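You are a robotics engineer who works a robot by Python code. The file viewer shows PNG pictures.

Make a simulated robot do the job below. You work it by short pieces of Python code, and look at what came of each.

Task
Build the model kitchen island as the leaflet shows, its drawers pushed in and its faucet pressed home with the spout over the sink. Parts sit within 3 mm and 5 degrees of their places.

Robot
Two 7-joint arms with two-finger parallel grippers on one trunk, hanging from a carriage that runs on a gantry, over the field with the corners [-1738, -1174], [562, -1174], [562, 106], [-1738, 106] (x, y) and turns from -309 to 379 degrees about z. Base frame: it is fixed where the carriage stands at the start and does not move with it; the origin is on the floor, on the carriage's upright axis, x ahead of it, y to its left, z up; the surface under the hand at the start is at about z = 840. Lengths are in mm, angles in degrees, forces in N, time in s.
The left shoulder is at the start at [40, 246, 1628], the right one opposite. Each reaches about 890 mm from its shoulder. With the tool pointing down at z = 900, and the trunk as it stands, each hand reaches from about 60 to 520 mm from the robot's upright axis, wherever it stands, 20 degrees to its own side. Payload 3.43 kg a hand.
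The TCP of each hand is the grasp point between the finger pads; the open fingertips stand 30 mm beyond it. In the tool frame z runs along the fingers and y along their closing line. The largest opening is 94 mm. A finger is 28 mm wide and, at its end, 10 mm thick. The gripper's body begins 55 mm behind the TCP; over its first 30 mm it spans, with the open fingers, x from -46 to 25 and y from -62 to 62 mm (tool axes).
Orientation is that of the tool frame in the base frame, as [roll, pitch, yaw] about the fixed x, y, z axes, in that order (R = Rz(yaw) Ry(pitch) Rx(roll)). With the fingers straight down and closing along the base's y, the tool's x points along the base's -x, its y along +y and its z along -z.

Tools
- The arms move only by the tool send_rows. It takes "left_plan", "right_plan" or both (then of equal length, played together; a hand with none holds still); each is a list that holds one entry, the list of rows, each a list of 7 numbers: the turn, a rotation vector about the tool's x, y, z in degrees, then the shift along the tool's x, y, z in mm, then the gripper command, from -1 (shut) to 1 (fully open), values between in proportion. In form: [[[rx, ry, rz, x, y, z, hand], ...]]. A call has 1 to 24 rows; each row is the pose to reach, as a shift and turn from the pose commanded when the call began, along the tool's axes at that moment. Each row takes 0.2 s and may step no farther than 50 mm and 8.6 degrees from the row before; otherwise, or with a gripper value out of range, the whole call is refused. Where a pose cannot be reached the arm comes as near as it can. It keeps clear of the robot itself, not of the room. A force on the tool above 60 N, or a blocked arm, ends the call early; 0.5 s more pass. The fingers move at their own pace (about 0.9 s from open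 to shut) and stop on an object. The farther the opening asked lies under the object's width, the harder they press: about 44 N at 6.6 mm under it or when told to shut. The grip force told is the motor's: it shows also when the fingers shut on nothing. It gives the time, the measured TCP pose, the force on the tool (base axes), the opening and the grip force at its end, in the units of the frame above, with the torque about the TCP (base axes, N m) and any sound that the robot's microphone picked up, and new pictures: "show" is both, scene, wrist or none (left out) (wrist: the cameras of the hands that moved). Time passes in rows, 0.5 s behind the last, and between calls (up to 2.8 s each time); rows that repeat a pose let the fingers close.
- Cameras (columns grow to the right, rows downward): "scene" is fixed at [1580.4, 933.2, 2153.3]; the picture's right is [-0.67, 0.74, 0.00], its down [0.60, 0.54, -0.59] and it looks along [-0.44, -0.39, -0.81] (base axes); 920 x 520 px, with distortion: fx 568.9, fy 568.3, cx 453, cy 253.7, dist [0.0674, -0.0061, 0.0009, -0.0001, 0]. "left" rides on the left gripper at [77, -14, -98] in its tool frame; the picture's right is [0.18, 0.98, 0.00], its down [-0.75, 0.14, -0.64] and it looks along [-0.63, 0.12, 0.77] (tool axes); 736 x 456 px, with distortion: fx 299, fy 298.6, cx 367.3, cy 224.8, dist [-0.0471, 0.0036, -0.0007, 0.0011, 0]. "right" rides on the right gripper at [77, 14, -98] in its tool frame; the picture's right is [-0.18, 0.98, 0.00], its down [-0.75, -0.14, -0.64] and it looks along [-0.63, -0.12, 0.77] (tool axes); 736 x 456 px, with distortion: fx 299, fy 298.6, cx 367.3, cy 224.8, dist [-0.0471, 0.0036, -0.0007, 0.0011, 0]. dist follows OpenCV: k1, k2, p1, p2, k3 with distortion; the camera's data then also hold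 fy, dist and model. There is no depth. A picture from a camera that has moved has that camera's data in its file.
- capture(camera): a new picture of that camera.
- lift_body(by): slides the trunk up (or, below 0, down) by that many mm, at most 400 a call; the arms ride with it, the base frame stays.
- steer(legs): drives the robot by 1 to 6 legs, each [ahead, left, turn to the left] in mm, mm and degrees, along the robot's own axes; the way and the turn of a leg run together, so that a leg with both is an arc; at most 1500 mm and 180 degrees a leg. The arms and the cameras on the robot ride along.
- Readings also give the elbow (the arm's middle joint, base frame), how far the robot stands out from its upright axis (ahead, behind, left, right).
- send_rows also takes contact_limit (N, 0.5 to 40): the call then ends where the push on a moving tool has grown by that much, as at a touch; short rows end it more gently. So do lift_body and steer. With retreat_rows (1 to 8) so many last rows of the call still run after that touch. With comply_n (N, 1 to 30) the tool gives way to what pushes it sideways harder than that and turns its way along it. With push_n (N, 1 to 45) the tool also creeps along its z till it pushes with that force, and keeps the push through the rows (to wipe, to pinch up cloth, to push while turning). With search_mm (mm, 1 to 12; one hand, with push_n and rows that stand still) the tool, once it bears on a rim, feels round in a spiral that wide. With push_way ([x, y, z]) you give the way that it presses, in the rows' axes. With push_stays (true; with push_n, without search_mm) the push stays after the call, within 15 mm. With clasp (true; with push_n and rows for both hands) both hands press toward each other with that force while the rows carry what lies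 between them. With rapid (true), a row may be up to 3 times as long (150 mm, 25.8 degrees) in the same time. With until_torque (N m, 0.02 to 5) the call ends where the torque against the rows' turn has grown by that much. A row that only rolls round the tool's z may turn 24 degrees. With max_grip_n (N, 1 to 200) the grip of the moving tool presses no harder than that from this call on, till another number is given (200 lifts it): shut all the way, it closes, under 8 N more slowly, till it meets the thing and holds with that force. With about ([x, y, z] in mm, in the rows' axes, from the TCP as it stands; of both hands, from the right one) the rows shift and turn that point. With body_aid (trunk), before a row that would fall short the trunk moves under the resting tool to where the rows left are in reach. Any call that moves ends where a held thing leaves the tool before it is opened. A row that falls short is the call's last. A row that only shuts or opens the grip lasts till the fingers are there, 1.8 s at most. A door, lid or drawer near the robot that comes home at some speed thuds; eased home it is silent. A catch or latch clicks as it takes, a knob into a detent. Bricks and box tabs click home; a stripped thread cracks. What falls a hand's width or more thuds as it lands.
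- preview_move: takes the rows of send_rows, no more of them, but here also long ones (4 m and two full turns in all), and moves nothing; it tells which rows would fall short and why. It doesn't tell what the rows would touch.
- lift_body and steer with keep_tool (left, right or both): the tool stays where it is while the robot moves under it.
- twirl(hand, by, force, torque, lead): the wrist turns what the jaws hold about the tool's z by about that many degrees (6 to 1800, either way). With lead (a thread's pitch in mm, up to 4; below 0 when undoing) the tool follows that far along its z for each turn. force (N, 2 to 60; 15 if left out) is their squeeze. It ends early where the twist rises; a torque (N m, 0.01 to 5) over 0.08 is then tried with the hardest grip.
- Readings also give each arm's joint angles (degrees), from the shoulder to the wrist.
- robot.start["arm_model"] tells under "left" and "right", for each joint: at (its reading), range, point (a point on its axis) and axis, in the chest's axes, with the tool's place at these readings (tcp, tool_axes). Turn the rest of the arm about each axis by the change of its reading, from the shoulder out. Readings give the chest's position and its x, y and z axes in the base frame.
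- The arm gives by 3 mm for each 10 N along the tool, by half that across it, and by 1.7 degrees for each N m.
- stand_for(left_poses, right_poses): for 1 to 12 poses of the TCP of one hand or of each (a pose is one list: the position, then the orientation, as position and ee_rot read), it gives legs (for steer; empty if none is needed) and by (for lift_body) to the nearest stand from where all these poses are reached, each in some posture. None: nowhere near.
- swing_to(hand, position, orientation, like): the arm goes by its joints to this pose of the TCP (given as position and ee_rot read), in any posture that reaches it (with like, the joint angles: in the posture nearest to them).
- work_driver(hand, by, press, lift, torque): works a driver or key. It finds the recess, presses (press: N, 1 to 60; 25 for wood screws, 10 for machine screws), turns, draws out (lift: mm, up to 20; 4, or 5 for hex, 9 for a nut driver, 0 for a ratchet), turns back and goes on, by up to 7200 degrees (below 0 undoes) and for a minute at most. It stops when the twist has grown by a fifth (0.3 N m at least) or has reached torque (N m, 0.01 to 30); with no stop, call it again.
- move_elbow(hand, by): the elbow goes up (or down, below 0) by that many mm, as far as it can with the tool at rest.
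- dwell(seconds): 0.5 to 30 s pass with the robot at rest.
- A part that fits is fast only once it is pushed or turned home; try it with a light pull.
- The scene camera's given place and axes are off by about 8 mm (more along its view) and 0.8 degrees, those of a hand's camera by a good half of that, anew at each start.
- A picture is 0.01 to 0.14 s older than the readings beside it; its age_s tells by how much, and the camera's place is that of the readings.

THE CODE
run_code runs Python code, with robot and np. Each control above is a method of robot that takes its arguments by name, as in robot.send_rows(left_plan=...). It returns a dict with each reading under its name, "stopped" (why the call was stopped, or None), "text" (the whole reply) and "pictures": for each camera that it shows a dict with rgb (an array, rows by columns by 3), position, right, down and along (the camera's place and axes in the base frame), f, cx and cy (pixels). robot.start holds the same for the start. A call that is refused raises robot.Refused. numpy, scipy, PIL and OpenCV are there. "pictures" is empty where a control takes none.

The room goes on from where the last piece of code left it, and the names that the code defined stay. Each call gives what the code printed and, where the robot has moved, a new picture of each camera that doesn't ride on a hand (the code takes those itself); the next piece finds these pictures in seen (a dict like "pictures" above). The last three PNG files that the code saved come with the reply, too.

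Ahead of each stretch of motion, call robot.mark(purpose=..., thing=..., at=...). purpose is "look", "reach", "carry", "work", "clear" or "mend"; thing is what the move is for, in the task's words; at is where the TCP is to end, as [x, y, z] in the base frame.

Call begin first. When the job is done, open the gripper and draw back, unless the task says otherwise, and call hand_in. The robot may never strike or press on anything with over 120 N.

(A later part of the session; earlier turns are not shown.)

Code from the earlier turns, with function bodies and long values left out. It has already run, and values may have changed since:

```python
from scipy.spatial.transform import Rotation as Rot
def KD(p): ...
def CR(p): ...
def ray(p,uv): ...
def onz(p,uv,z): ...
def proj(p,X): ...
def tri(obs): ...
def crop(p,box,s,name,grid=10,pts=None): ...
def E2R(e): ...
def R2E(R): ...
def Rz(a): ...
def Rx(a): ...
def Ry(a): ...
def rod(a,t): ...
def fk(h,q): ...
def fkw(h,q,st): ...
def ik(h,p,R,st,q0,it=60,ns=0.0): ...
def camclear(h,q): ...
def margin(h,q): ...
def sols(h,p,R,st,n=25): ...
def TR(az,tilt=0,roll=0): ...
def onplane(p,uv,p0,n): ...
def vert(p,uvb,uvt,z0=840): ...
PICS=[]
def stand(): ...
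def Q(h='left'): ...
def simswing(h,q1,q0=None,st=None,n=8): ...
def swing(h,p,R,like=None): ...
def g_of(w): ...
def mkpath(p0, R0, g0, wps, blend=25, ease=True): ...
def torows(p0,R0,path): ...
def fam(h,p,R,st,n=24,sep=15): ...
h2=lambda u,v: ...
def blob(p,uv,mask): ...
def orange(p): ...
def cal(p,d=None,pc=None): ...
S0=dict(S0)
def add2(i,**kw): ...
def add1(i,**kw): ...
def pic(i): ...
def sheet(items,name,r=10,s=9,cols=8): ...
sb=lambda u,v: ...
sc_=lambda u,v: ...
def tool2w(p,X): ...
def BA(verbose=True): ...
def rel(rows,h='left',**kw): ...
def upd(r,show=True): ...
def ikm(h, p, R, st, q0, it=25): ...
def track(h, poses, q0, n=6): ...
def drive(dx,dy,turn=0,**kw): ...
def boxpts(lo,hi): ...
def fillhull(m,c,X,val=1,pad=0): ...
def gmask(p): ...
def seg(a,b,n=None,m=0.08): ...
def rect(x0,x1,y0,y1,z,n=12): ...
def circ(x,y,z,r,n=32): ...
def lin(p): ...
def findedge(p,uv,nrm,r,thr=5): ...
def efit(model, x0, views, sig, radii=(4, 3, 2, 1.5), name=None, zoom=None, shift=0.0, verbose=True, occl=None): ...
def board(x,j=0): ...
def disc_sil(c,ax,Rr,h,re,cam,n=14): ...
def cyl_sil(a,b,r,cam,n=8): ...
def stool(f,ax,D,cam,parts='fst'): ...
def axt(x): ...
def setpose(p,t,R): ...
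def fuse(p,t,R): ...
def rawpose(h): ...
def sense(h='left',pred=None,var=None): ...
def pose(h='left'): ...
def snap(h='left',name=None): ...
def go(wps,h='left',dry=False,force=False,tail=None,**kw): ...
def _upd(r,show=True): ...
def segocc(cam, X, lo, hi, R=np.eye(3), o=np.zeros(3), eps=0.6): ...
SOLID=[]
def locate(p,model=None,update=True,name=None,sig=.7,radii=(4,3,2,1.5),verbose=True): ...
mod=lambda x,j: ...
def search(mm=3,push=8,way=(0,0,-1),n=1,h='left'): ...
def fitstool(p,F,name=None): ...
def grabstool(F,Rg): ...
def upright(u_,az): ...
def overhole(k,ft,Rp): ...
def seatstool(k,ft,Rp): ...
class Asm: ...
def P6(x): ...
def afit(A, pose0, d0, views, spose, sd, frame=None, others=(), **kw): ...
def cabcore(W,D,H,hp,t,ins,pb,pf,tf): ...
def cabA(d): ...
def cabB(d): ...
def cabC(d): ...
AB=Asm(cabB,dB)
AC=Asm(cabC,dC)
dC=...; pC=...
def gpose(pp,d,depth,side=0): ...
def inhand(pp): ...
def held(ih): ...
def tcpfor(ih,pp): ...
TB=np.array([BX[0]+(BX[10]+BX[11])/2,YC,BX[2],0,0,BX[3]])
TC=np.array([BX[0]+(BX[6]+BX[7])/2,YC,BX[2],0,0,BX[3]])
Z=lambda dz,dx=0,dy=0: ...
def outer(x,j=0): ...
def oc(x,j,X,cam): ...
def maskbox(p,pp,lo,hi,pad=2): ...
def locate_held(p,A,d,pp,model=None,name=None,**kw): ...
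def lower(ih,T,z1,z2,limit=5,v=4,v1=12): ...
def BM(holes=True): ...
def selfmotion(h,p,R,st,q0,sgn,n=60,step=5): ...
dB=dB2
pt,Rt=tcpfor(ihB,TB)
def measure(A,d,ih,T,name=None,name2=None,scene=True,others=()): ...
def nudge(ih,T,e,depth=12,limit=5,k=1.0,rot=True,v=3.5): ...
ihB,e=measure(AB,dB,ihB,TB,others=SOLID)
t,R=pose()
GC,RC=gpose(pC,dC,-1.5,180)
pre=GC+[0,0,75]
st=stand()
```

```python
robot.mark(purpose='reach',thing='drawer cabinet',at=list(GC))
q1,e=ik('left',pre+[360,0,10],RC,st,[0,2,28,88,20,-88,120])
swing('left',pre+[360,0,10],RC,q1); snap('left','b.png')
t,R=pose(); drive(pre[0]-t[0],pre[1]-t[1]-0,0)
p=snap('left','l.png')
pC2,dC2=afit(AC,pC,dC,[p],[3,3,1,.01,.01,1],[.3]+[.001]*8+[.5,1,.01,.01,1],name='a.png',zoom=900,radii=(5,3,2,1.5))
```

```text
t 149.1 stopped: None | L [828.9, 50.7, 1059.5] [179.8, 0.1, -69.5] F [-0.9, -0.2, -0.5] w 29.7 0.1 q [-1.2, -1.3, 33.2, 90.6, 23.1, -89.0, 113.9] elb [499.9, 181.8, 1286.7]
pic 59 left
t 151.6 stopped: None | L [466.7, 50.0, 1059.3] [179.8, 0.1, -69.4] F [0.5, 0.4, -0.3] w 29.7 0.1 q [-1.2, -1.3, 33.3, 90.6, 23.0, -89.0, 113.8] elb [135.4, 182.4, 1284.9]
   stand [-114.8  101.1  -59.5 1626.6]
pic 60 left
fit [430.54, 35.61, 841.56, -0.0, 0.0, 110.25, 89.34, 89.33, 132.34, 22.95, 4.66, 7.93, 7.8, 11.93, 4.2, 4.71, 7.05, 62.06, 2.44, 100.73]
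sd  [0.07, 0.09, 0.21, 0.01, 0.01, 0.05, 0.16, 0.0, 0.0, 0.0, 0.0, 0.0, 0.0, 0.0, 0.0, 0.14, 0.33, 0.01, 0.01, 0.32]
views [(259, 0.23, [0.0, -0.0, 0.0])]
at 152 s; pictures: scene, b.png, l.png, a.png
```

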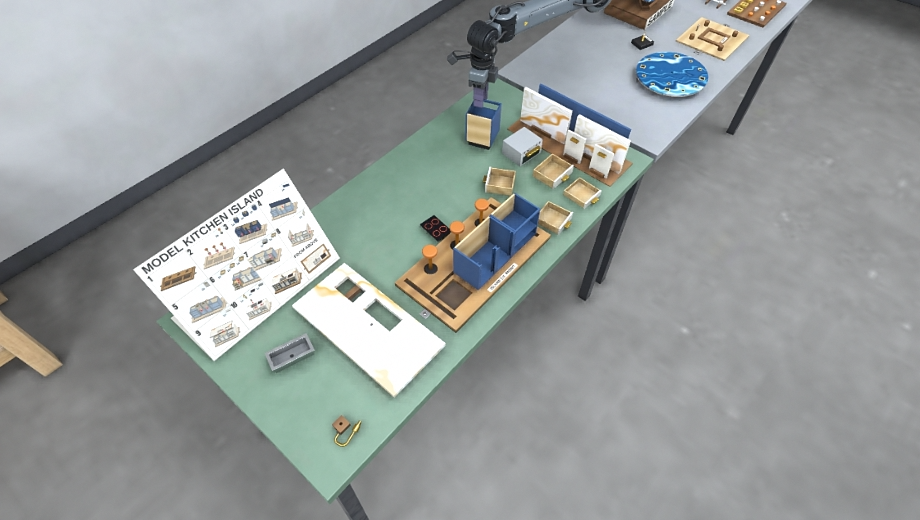

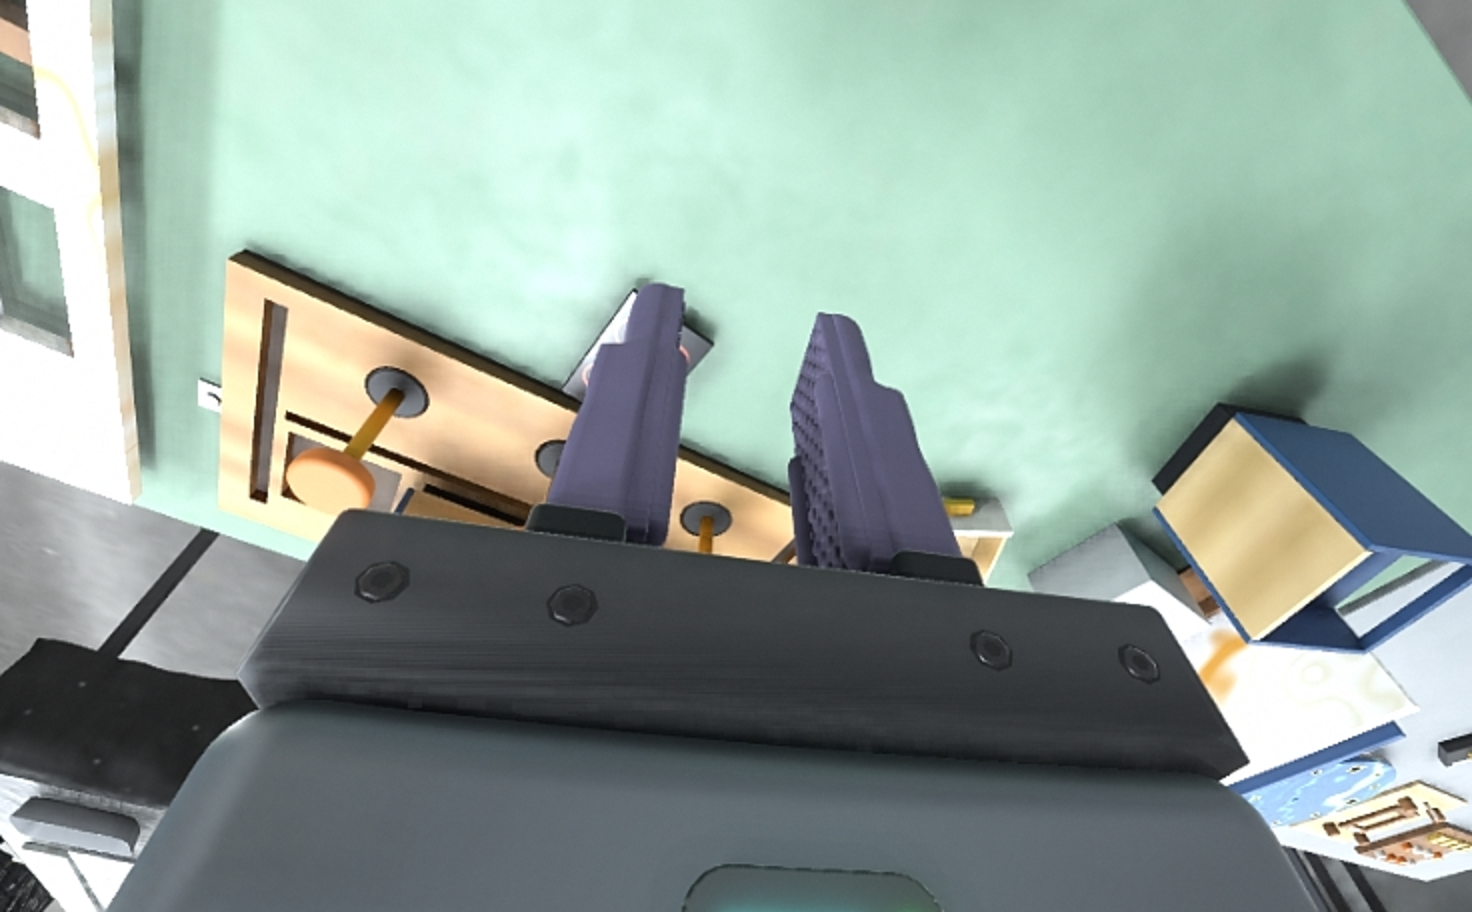

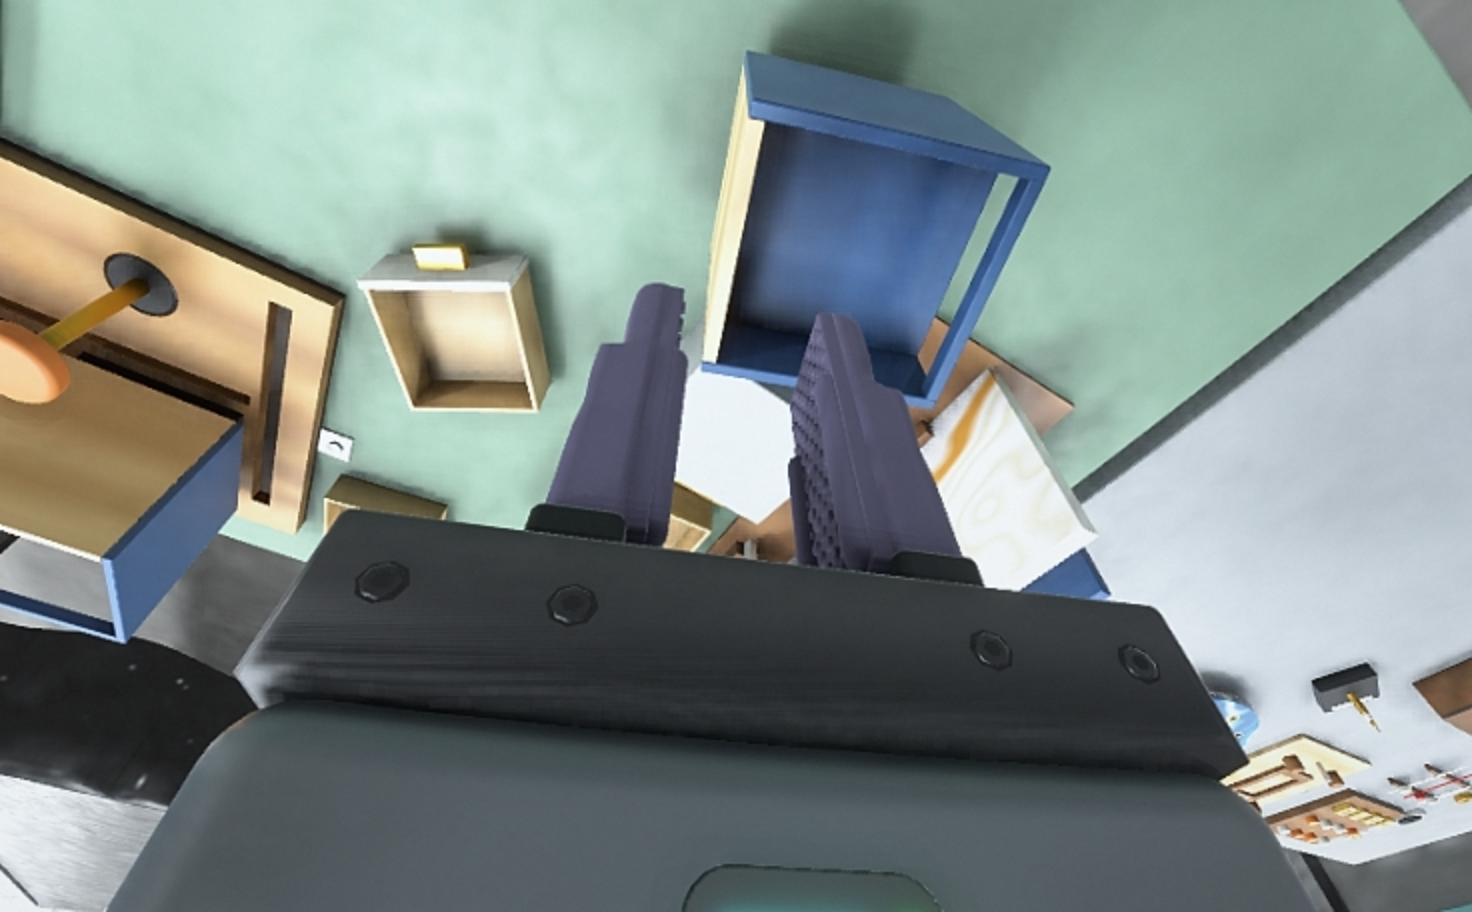

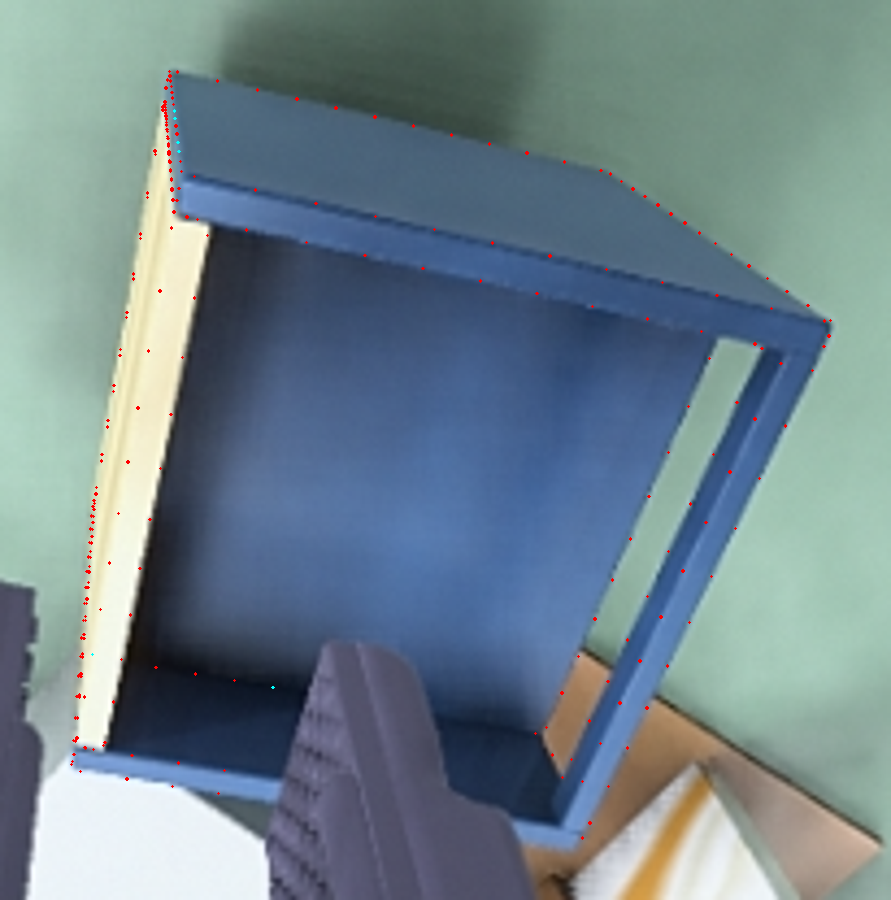

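```python
dC=dC2; pC2[3:5]=0; GC,RC=gpose(pC2,dC,-1.8,180)
r=go([dict(p=GC+[0,0,45],R=RC,v=30),dict(p=GC,v=14)],contact_limit=6)
rel([[0,0,0,0,0,0,-1]])
p=snap('left'); pC3,_=afit(AC,pC2,dC,[p],[2,2,1,.3,.3,1],.001,radii=(6,4,3,2,1.5)); ihC=inhand(pC3); print('in hand',ihC[0])
pt,Rt=tcpfor(ihC,TC); t,R=pose()
wps=[dict(p=t+[0,0,30],v=22),dict(p=t+[25,-5,100],R=Rz(-14)@R),dict(p=t+[45,-10,122],R=Rz(-80)@R,w=8.2),dict(p=t+[50,-10,122],R=Rz(-40)@Rt,w=8.2)]
go(wps,dry=True);
```

```text
t 155.6 stopped: None | L [468.6, 51.3, 974.6] [179.8, 0.2, -70.0] F [1.0, 0.3, 0.0] w 29.7 0.0 q [5.0, -2.7, 40.6, 72.5, 19.2, -74.0, 110.8] elb [148.5, 147.0, 1291.7]
   est [469.9  51.5 974.7] err [-0.5  1.3 -1. ] [ 0.   0.3 -0.3] T [-0.01, 0.01, 0.0]
t 156.3 stopped: None | L [468.9, 51.3, 974.6] [179.7, 0.2, -70.0] F [1.0, -0.1, 0.0] w 9.0 43.9 q [5.0, -2.7, 40.6, 72.5, 19.2, -74.0, 110.8] elb [148.5, 147.0, 1291.7]
    left_mean force : [0.35, 0.06, 0.29]
   T [0.0, -0.01, 0.0]
pic 61 left
fit [431.26, 36.95, 841.2, -0.24, -0.05, 109.99, 89.34, 89.33, 132.34, 22.95, 4.66, 7.93, 7.8, 11.93, 4.2, 4.71, 7.05, 62.06, 2.44, 100.73]
sd  [0.1, 0.07, 0.08, 0.05, 0.04, 0.05, 0.0, 0.0, 0.0, 0.0, 0.0, 0.0, 0.0, 0.0, 0.0, 0.0, 0.0, 0.0, 0.0, 0.0]
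views [(181, 0.2, [0.0, 0.0, -0.0])]
in hand [  1.2  40.8 133.3]
rows 22 PREVIEW: every row is in reach
at 156 s; pictures: scene
```

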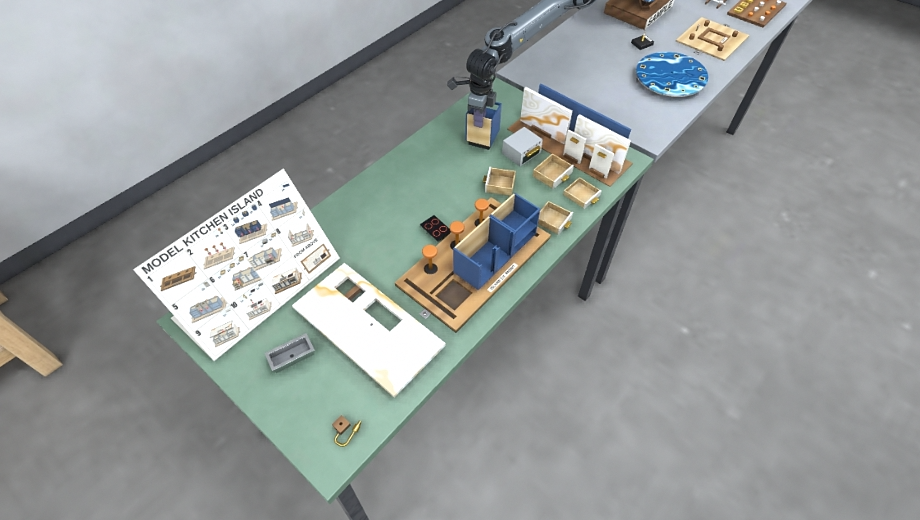

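```python
def drive_hand(xy,turn=0):
    s=stand(); t,_=pose(); v=Rz(turn)@(t-[s[0],s[1],0]); new=np.array(xy)-v[:2]; print('   new stand',new)
    assert new[0]<563 and new[1]<107
    return drive(new[0]-s[0],new[1]-s[1],turn)
robot.mark(purpose='carry',thing='drawer cabinet to its recess',at=list(pt-[0,0,8]))
go(wps)
snap('left','b.png')
drive_hand((985,225),40)
p=snap('left','l.png'); pH,_=afit(AC,held(ihC),dC,[p],[2,2,2,1,1,1],.001,name='a.png',zoom=800,radii=(6,4,3,2,1.5)); print(held(ihC).round(2).tolist()); ihC=inhand(pH); print(ihC[0])
```

```text
t 161.0 stopped: None | L [520.0, 40.6, 1097.6] [179.1, 0.5, 140.5] F [-0.3, -0.2, -2.2] w 9.0 43.6 q [7.7, 5.2, 48.1, 84.3, -47.1, -93.8, 18.8] elb [198.5, 164.2, 1297.2]
   est [ 520.1   41.  1098.4] err [ 0.2 -1.   2.2] [ 0.  -0.5  0.5] T [-0.09, 0.05, 0.02]
pic 62 left
   new stand [ 459.2 -137.3]
t 164.7 stopped: None | L [986.4, 202.2, 1098.3] [179.2, 0.4, 178.2] F [-0.7, 0.2, -2.0] w 9.0 44.0 q [7.8, 5.2, 48.2, 84.1, -47.3, -93.9, 18.4] elb [658.6, 97.6, 1299.0]
   stand [ 450.1 -142.1  -21.4 1626.9]
pic 63 left
fit [988.08, 244.45, 961.36, -0.03, 0.08, -1.41, 89.34, 89.33, 132.34, 22.95, 4.66, 7.93, 7.8, 11.93, 4.2, 4.71, 7.05, 62.06, 2.44, 100.73]
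sd  [0.12, 0.13, 0.11, 0.08, 0.06, 0.07, 0.0, 0.0, 0.0, 0.0, 0.0, 0.0, 0.0, 0.0, 0.0, 0.0, 0.0, 0.0, 0.0, 0.0]
views [(157, 0.55, [0.0, 0.0, -0.0])]
[987.78, 244.33, 965.48, 0.18, -0.31, -1.83]
[  0.9  40.9 137.4]
at 165 s; pictures: scene, b.png, l.png, a.png
```

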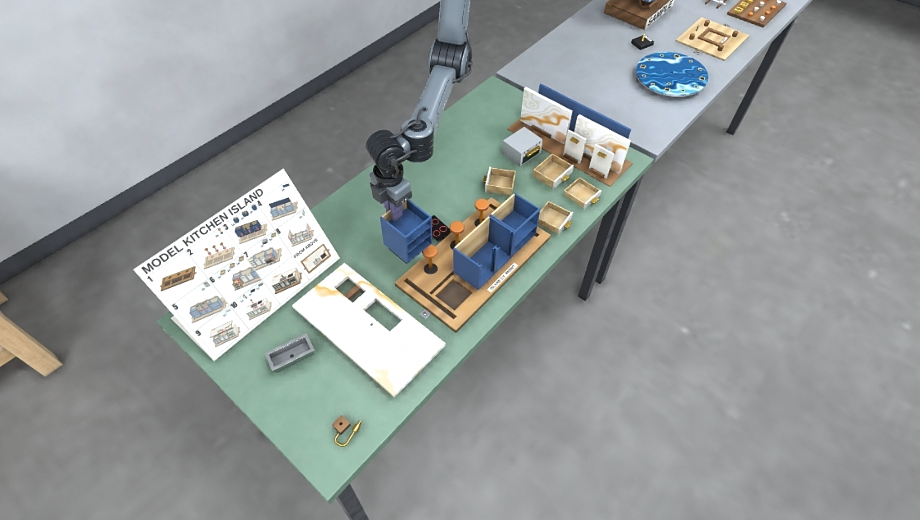

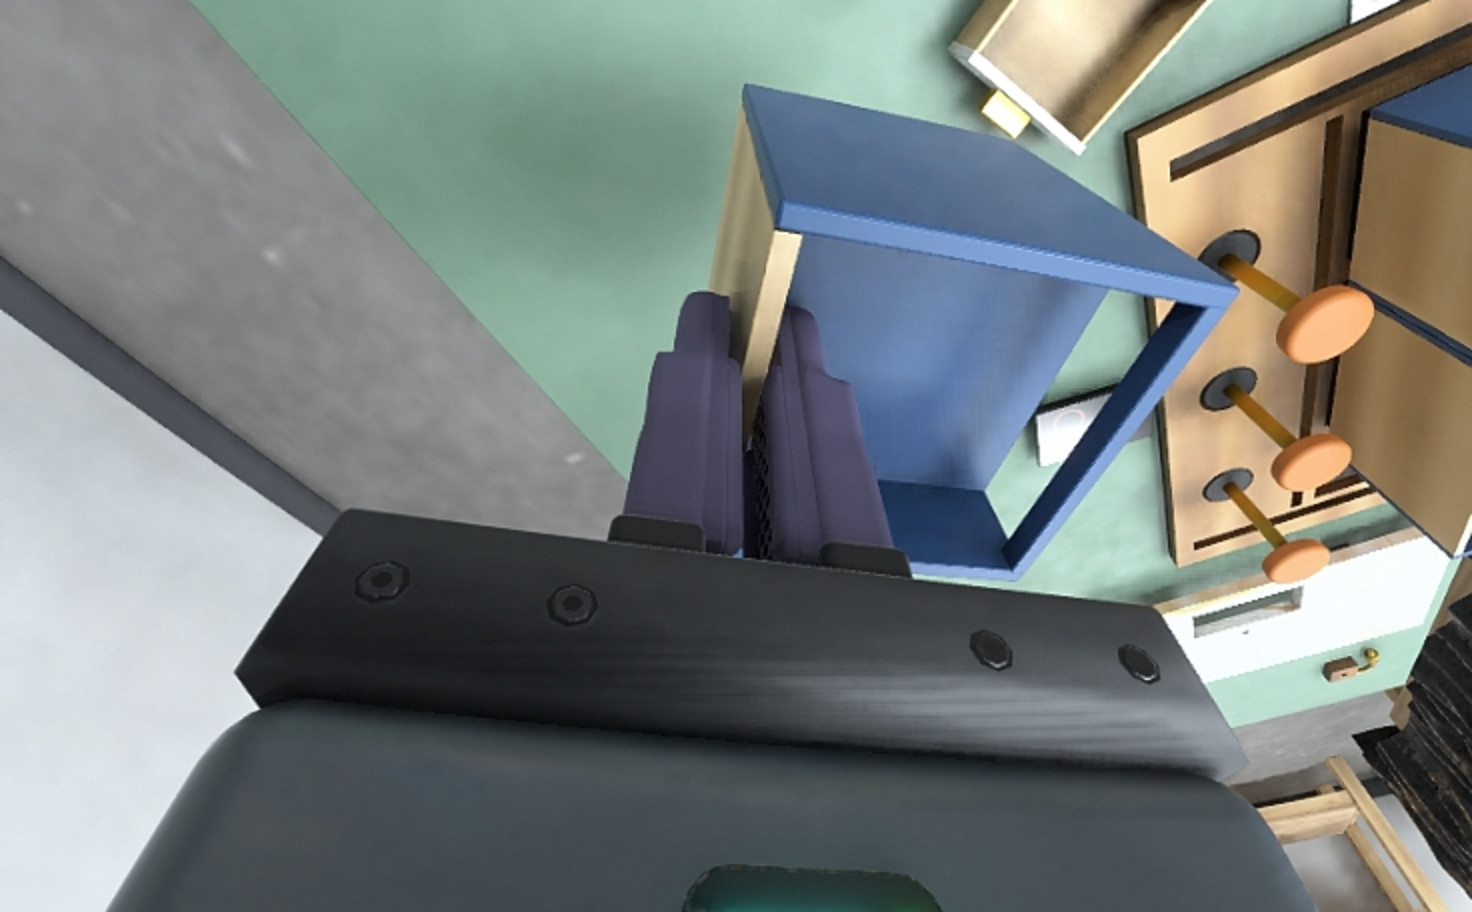

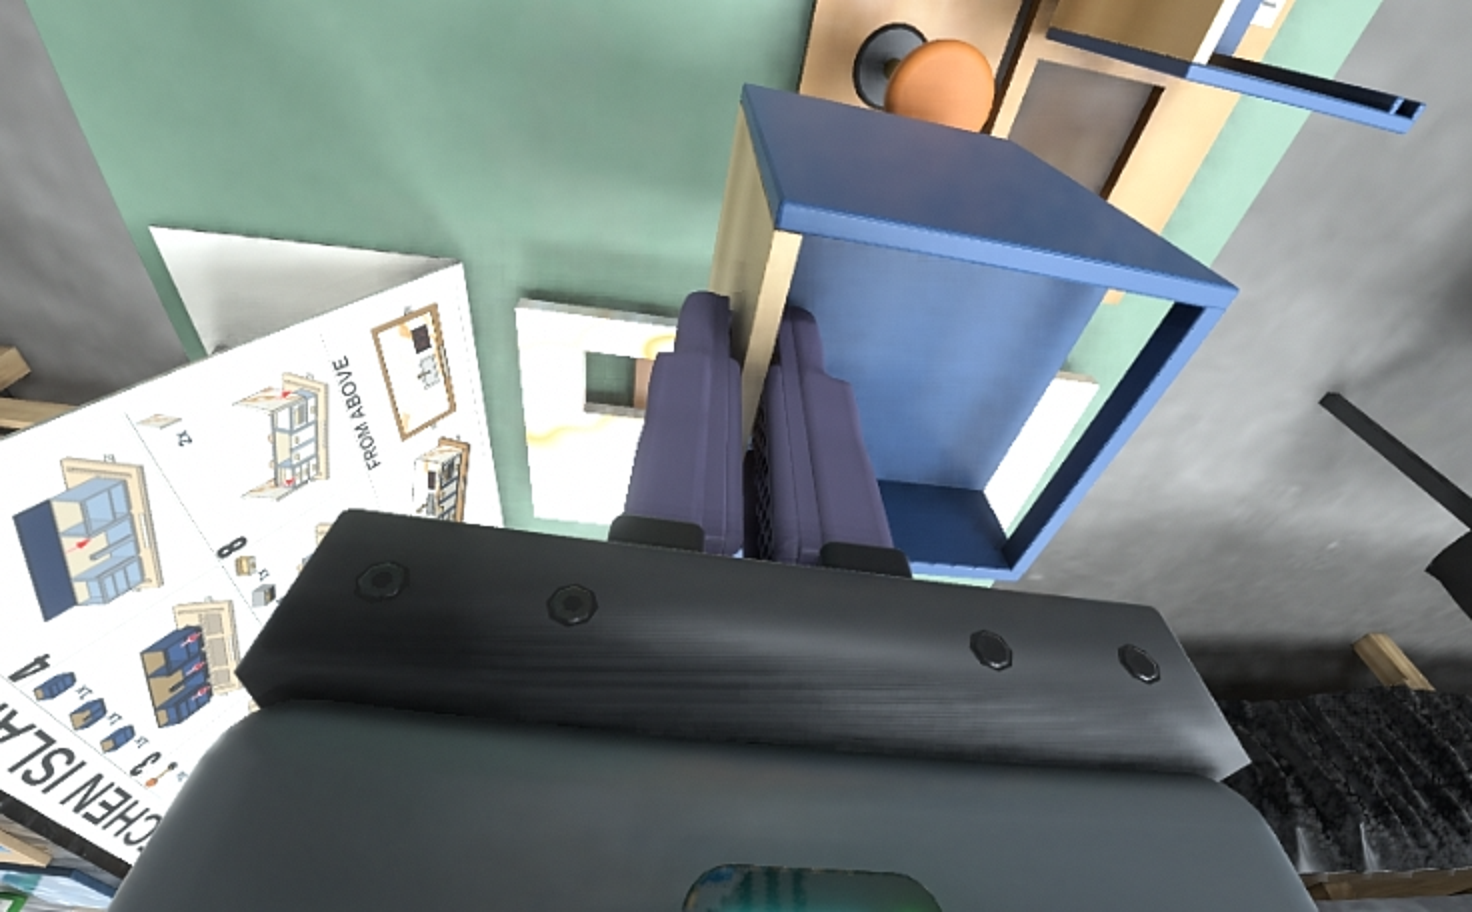

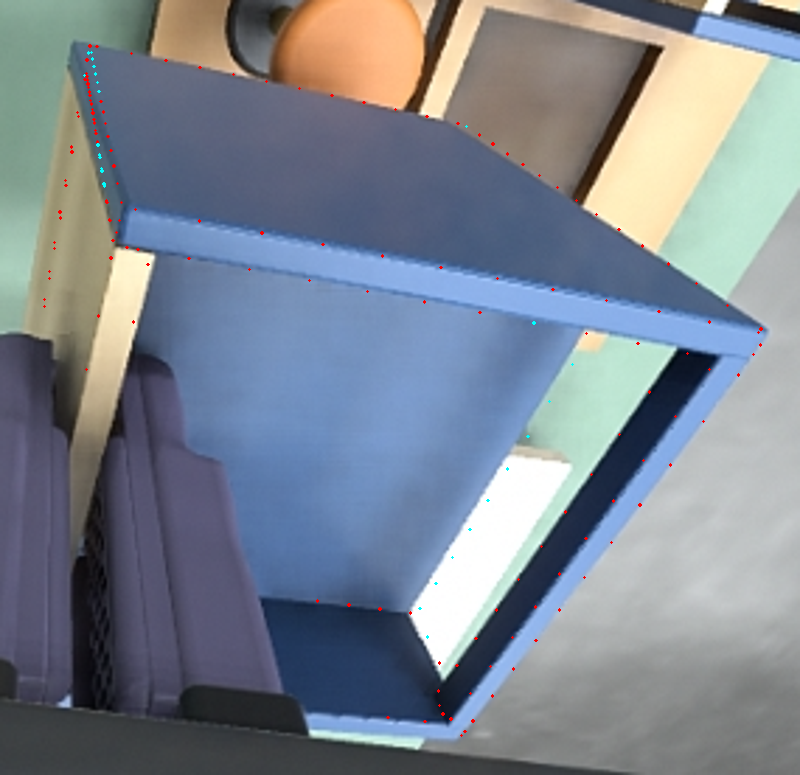

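```python
def score(A,d,pp,p,others=()):
    c=cal(p); o,R=P6(pp); pl=A.lines(d,o,R); X=np.concatenate(pl); uv=proj(c,X); tg=np.concatenate([np.gradient(proj(c,l),axis=0) for l in pl]); tg/=np.linalg.norm(tg,axis=1)[:,None]+1e-9
    m=gmask(p)|p.get('mask',0); H,W=m.shape; cc=(X-c['position'])@CR(c).T
    ok=(uv[:,0]>3)&(uv[:,0]<W-4)&(uv[:,1]>3)&(uv[:,1]<H-4)&(cc[:,2]>20)&(np.hypot(cc[:,0],cc[:,1])<1.7*cc[:,2])&~A.hidden(d,o,R,c['position'])
    for b in others: ok&=~segocc(c['position'],X,*b)
    ok[ok]&=m[uv[ok,1].round().astype(int),uv[ok,0].round().astype(int)]==0
    dd,g=findedge(p,uv[ok],np.c_[-tg[ok,1],tg[ok,0]],1.5); return float((g*np.exp(-(dd/.7)**2)).mean())
def rotabout(pp,c,rv):
    o,R=P6(pp); D=Rot.from_rotvec(np.radians(rv)).as_matrix(); return np.r_[c+D@(o-c),Rot.from_matrix(D@R).as_euler('xyz',degrees=True)]
t,R=pose(); ihC=(np.array([1.2,41.8,133.3]),ihC[1]); best=[]
for a_ in [-1,-2,-3,-4,-5]:
    x,_=afit(AC,rotabout(held(ihC),t-[0,0,6],[a_,0,0]),dC,[p],[2,2,2,1,1,1],.001,radii=(4,3,2,1.5),verbose=False); best.append((score(AC,dC,x,p),x)); print(a_,round(best[-1][0],2),x.round(2).tolist())
pH=max(best,key=lambda b:b[0])[1]; pH,_=afit(AC,pH,dC,[p],[2,2,2,1,1,1],.001,name='a.png',zoom=800,radii=(2,1.5)); ihC=inhand(pH); print(ihC[0])
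```

```text
-1 0.36 [987.33, 244.41, 966.33, 0.16, -0.21, -1.42]
-2 0.79 [987.56, 238.78, 963.7, -2.25, -0.13, -1.78]
-3 0.79 [987.56, 238.77, 963.7, -2.25, -0.13, -1.79]
-4 0.79 [987.56, 238.77, 963.7, -2.25, -0.13, -1.79]
-5 0.79 [987.56, 238.77, 963.7, -2.25, -0.14, -1.79]
fit [987.56, 238.77, 963.7, -2.25, -0.13, -1.79, 89.34, 89.33, 132.34, 22.95, 4.66, 7.93, 7.8, 11.93, 4.2, 4.71, 7.05, 62.06, 2.44, 100.73]
sd  [0.08, 0.09, 0.08, 0.05, 0.04, 0.04, 0.0, 0.0, 0.0, 0.0, 0.0, 0.0, 0.0, 0.0, 0.0, 0.0, 0.0, 0.0, 0.0, 0.0]
views [(183, 0.22, [-0.0, 0.0, -0.0])]
[  1.2  35.2 135. ]
at 165 s; pictures: a.png
```

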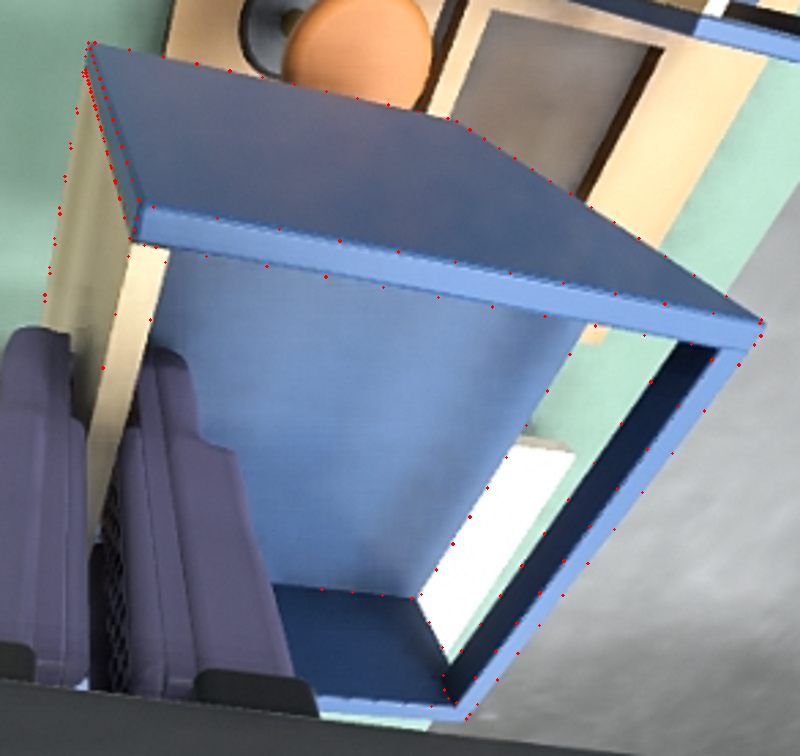

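```python
pt,Rt=tcpfor(ihC,TC)
go([dict(p=pt+[14,-10,104],R=Rt),dict(p=pt+[9,1,70]),dict(p=pt+[4,0,25],v=25),dict(p=pt+[1.5,0,4.5],v=10)])
ihC,e=measure(AC,dC,ihC,TC,'a.png','b.png',others=SOLID)
```

```text
t 167.1 stopped: None | L [962.6, 337.8, 993.1] [177.1, 0.0, 180.0] F [0.4, -0.1, -2.1] w 9.0 44.2 q [2.6, 23.6, 42.2, 53.7, -34.2, -67.0, 8.4] elb [666.9, 204.2, 1328.3]
   est [963.6 337.5 993.1] err [-1.6 -1.3 -0.1] [0.  0.2 0. ] T [-0.07, 0.02, 0.0]
pic 64 left
fit [-0.39, -0.87, -0.19, -0.02, -0.01, -0.02]
sd  [0.21, 0.18, 0.3, 0.06, 0.06, 0.06]
views [(63, 0.27, [-0.0, -0.0, -0.0])]
HAND  [-0.6, -0.67, 4.55, -0.1, 0.35, 0.0]
pic 65 scene
SCENE [-0.36, 0.1, 4.54, -0.1, 0.38, 0.16]
at 167 s; pictures: scene, a.png, b.png
```

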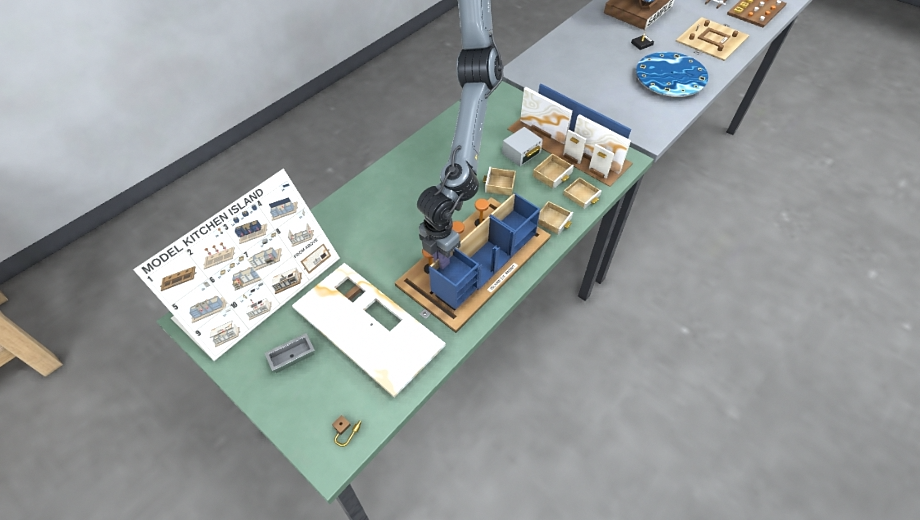

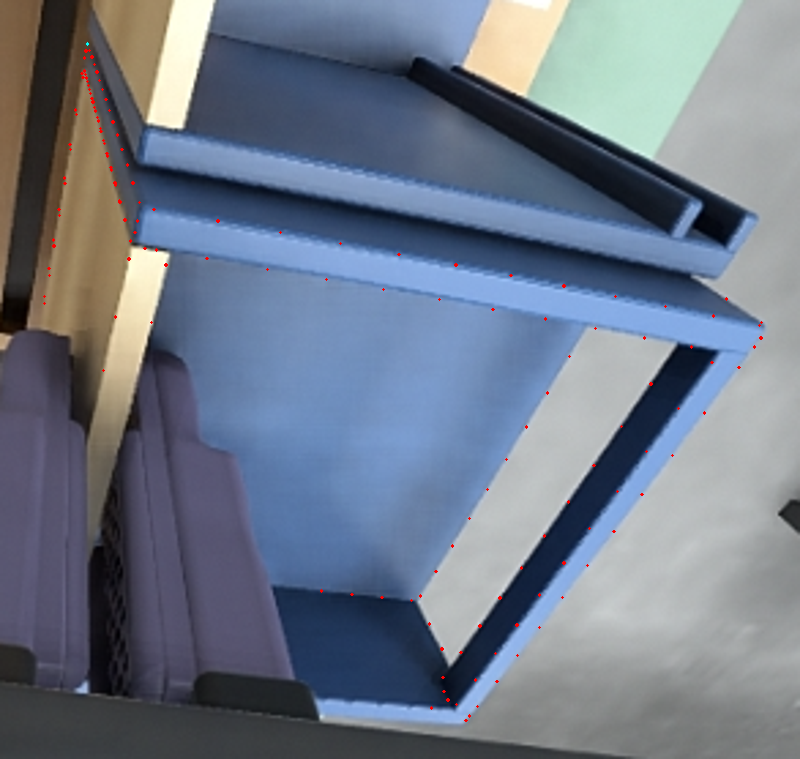

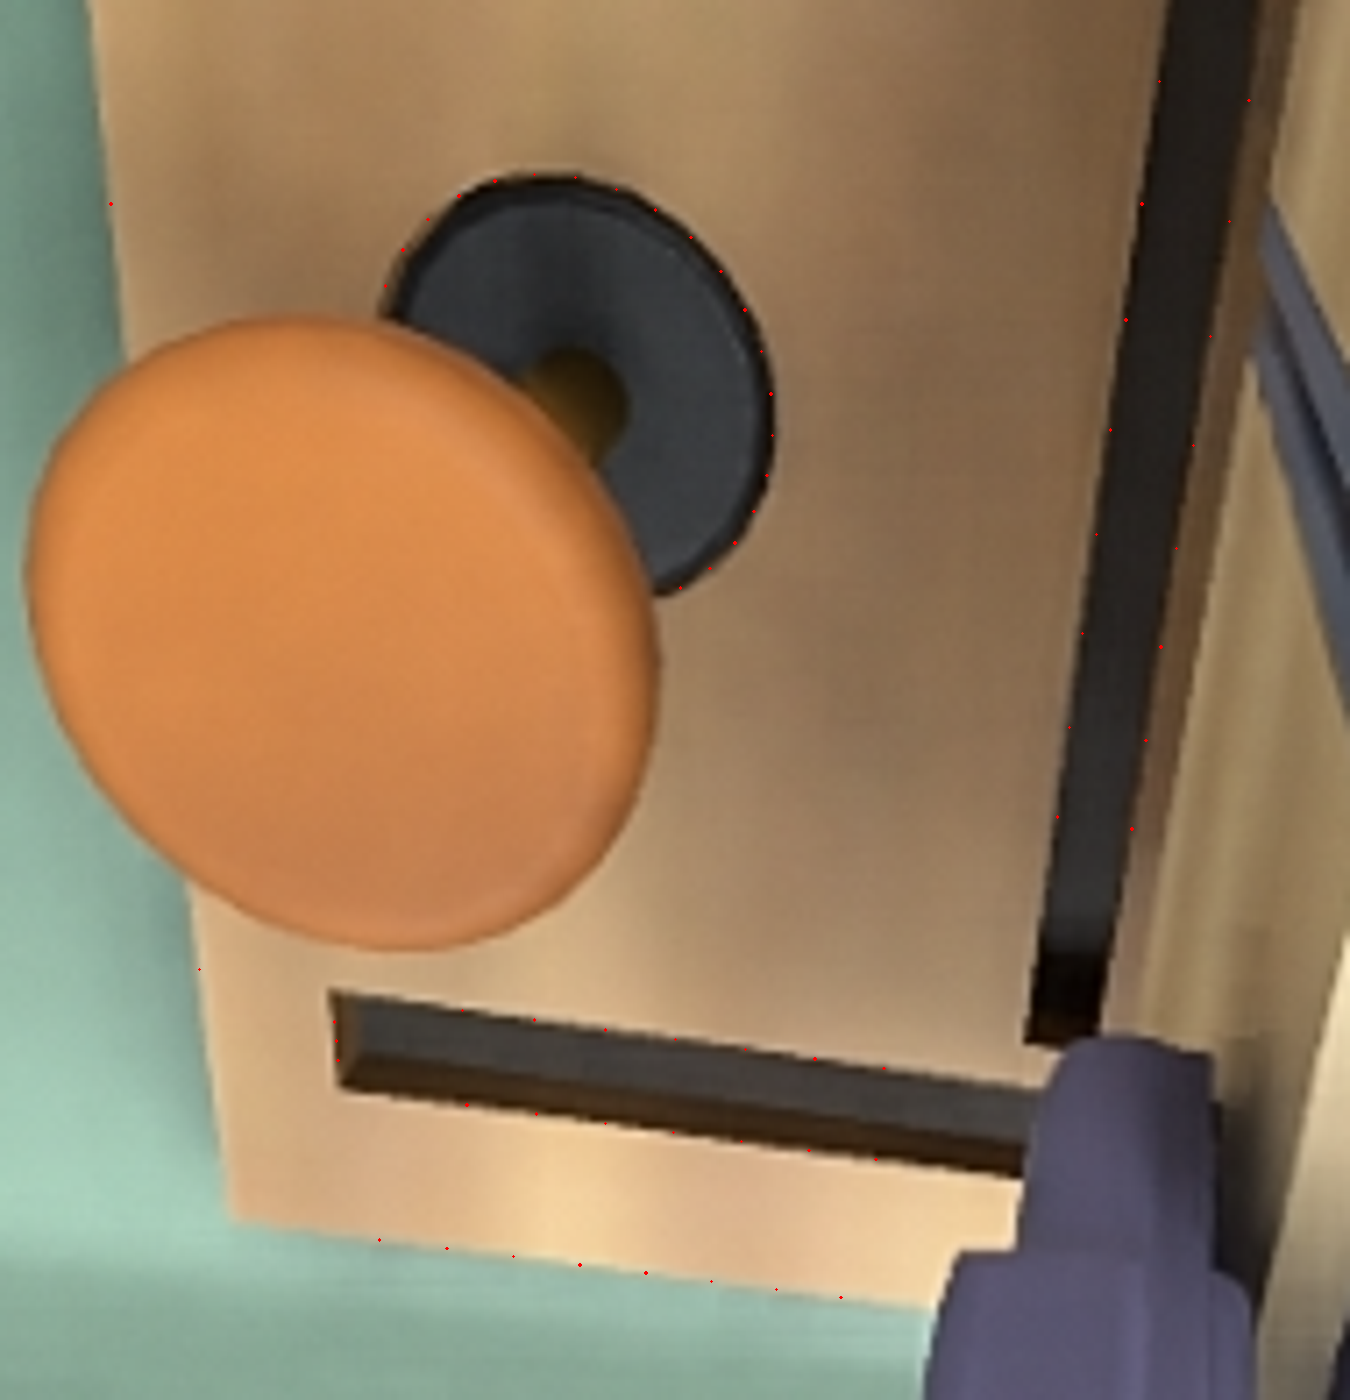

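```python
r,e=nudge(ihC,TC,[-.5,-.55],limit=3,rot=False)
ihC,e=measure(AC,dC,ihC,TC,others=SOLID)
```

```text
t 168.6 stopped: stopped in row 5 (left hand): the force on the tool changed by as much as was asked; the commanded pose now lies on the row's line, as far along as the tool got | L [964.3, 337.5, 988.8] [177.1, 0.0, 180.0] F [-0.1, 0.5, -2.5] w 9.0 44.0 q [2.9, 24.0, 41.7, 52.4, -33.5, -66.1, 8.1] elb [671.0, 202.9, 1330.0]
   est [963.9 337.2 988.8] err [-0.7 -1.7 12. ] [-0.  -0.   0.1] T [-0.09, 0.0, 0.01]
   held-target [-0.78, -1.87, -0.03, -0.13, 0.34, 0.06]
pic 66 left
fit [-0.73, -1.48, -0.66, -0.01, -0.01, -0.03]
sd  [0.21, 0.17, 0.31, 0.06, 0.06, 0.07]
views [(62, 0.27, [-0.0, -0.0, -0.0])]
HAND  [-0.24, -0.54, 0.57, -0.18, 0.4, 0.1]
pic 67 scene
SCENE [0.18, 0.57, 0.58, -0.17, 0.38, 0.08]
at 169 s; pictures: scene
```

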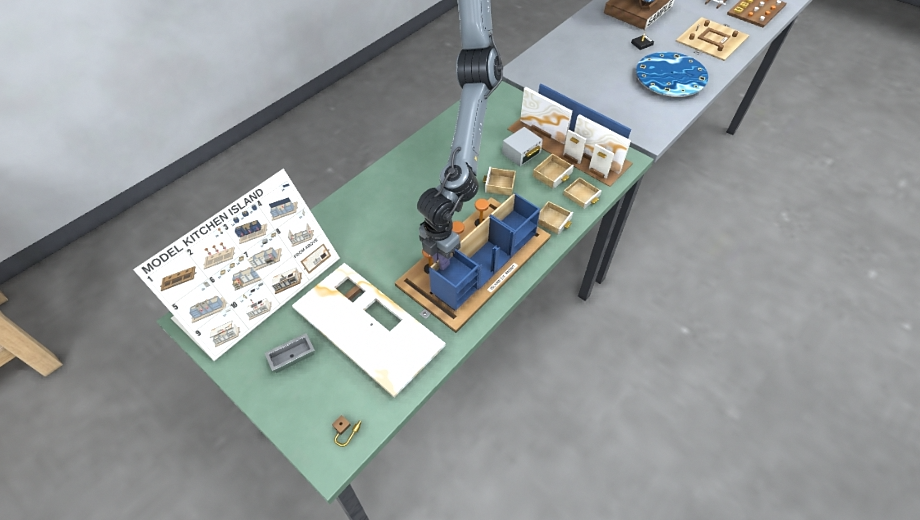

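```python
r,e=nudge(ihC,TC,[-.25,-.75],limit=3,rot=False)
ihC,e=measure(AC,dC,ihC,TC,others=SOLID)
```

```text
t 170.6 stopped: stopped in row 7 (left hand): the force on the tool changed by as much as was asked; the commanded pose now lies on the row's line, as far along as the tool got | L [963.3, 341.0, 979.9] [177.1, 0.0, 180.0] F [0.1, 0.3, -1.9] w 9.0 44.0 q [3.5, 24.7, 40.5, 49.9, -32.3, -64.5, 7.3] elb [675.1, 205.3, 1329.7]
   est [964.  340.1 980.8] err [-0.9  0.7  3.9] [-0.1 -0.  -0.1] T [-0.04, 0.01, -0.02]
   held-target [-0.76, 0.67, -8.12, -0.28, 0.38, 0.02]
pic 68 left
fit [-0.84, 0.01, -0.78, -0.01, -0.01, -0.01]
sd  [0.2, 0.16, 0.3, 0.06, 0.06, 0.06]
views [(59, 0.32, [-0.0, 0.0, -0.0])]
HAND  [-0.07, -1.18, -7.87, -1.06, 0.41, 0.07]
pic 69 scene
SCENE [0.24, -0.38, -7.91, -1.03, 0.45, 0.09]
at 171 s; pictures: scene
```

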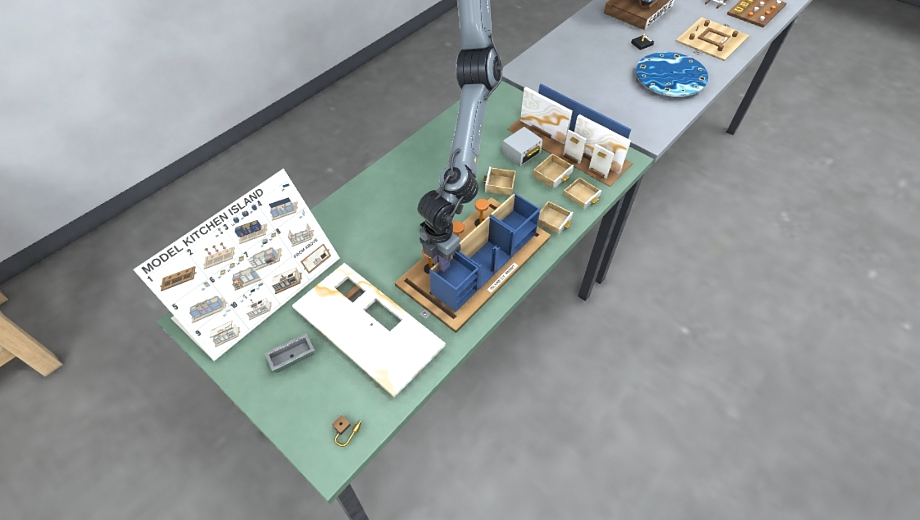

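```python
t,R=pose(); SOLID.append(((TC[0]-45,TC[1]-45,850),(TC[0]+45,TC[1]+45,980)))
robot.mark(purpose='clear',thing='drawer cabinet',at=list(t+[-20,0,85]))
go([dict(p=t,g=g_of(30),n=2),dict(p=t+[0,0,45],v=30),dict(p=t+[-20,0,88],R=TR(172))])
p=snap('left'); locate(p,BM()); pCf,_=afit(AC,TC+Z(-8.3),dC,[p],[1,1,1,.3,.3,.5],.001,others=SOLID[:-1]); print('C placed',(pCf-TC).round(2).tolist())
crop(PICS[0],(90,0,560,170),3.8,'a.png',20)
crop(S0,(500,75,645,195),11,'b.png',5)
```

```text
t 173.1 stopped: None | L [944.9, 340.2, 1067.6] [-180.0, 0.1, 172.1] F [0.3, 0.3, -1.0] w 30.2 0.1 q [4.0, 17.0, 60.4, 69.8, -55.4, -83.9, 6.9] elb [656.6, 174.9, 1314.2]
   est [ 944.9  340.2 1068.4] err [ 0.1  0.1 -1.2] [-0.1 -0.2  0.1] T [-0.02, -0.02, -0.01]
pic 70 left
fit [-1.44, 0.01, 0.17, -0.0, 0.01, -0.01]
sd  [0.3, 0.24, 0.46, 0.06, 0.06, 0.06]
views [(57, 0.22, [-0.0, 0.0, 0.0])]
fit [963.73, 380.67, 846.88, 0.02, 0.04, -0.25, 89.34, 89.33, 132.34, 22.95, 4.66, 7.93, 7.8, 11.93, 4.2, 4.71, 7.05, 62.06, 2.44, 100.73]
sd  [0.35, 0.09, 0.16, 0.05, 0.14, 0.05, 0.0, 0.0, 0.0, 0.0, 0.0, 0.0, 0.0, 0.0, 0.0, 0.0, 0.0, 0.0, 0.0, 0.0]
views [(240, 0.21, [0.0, -0.0, -0.0])]
C placed [0.64, -0.32, -8.86, 0.02, 0.04, -0.23]
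at 173 s; pictures: scene, a.png, b.png
```

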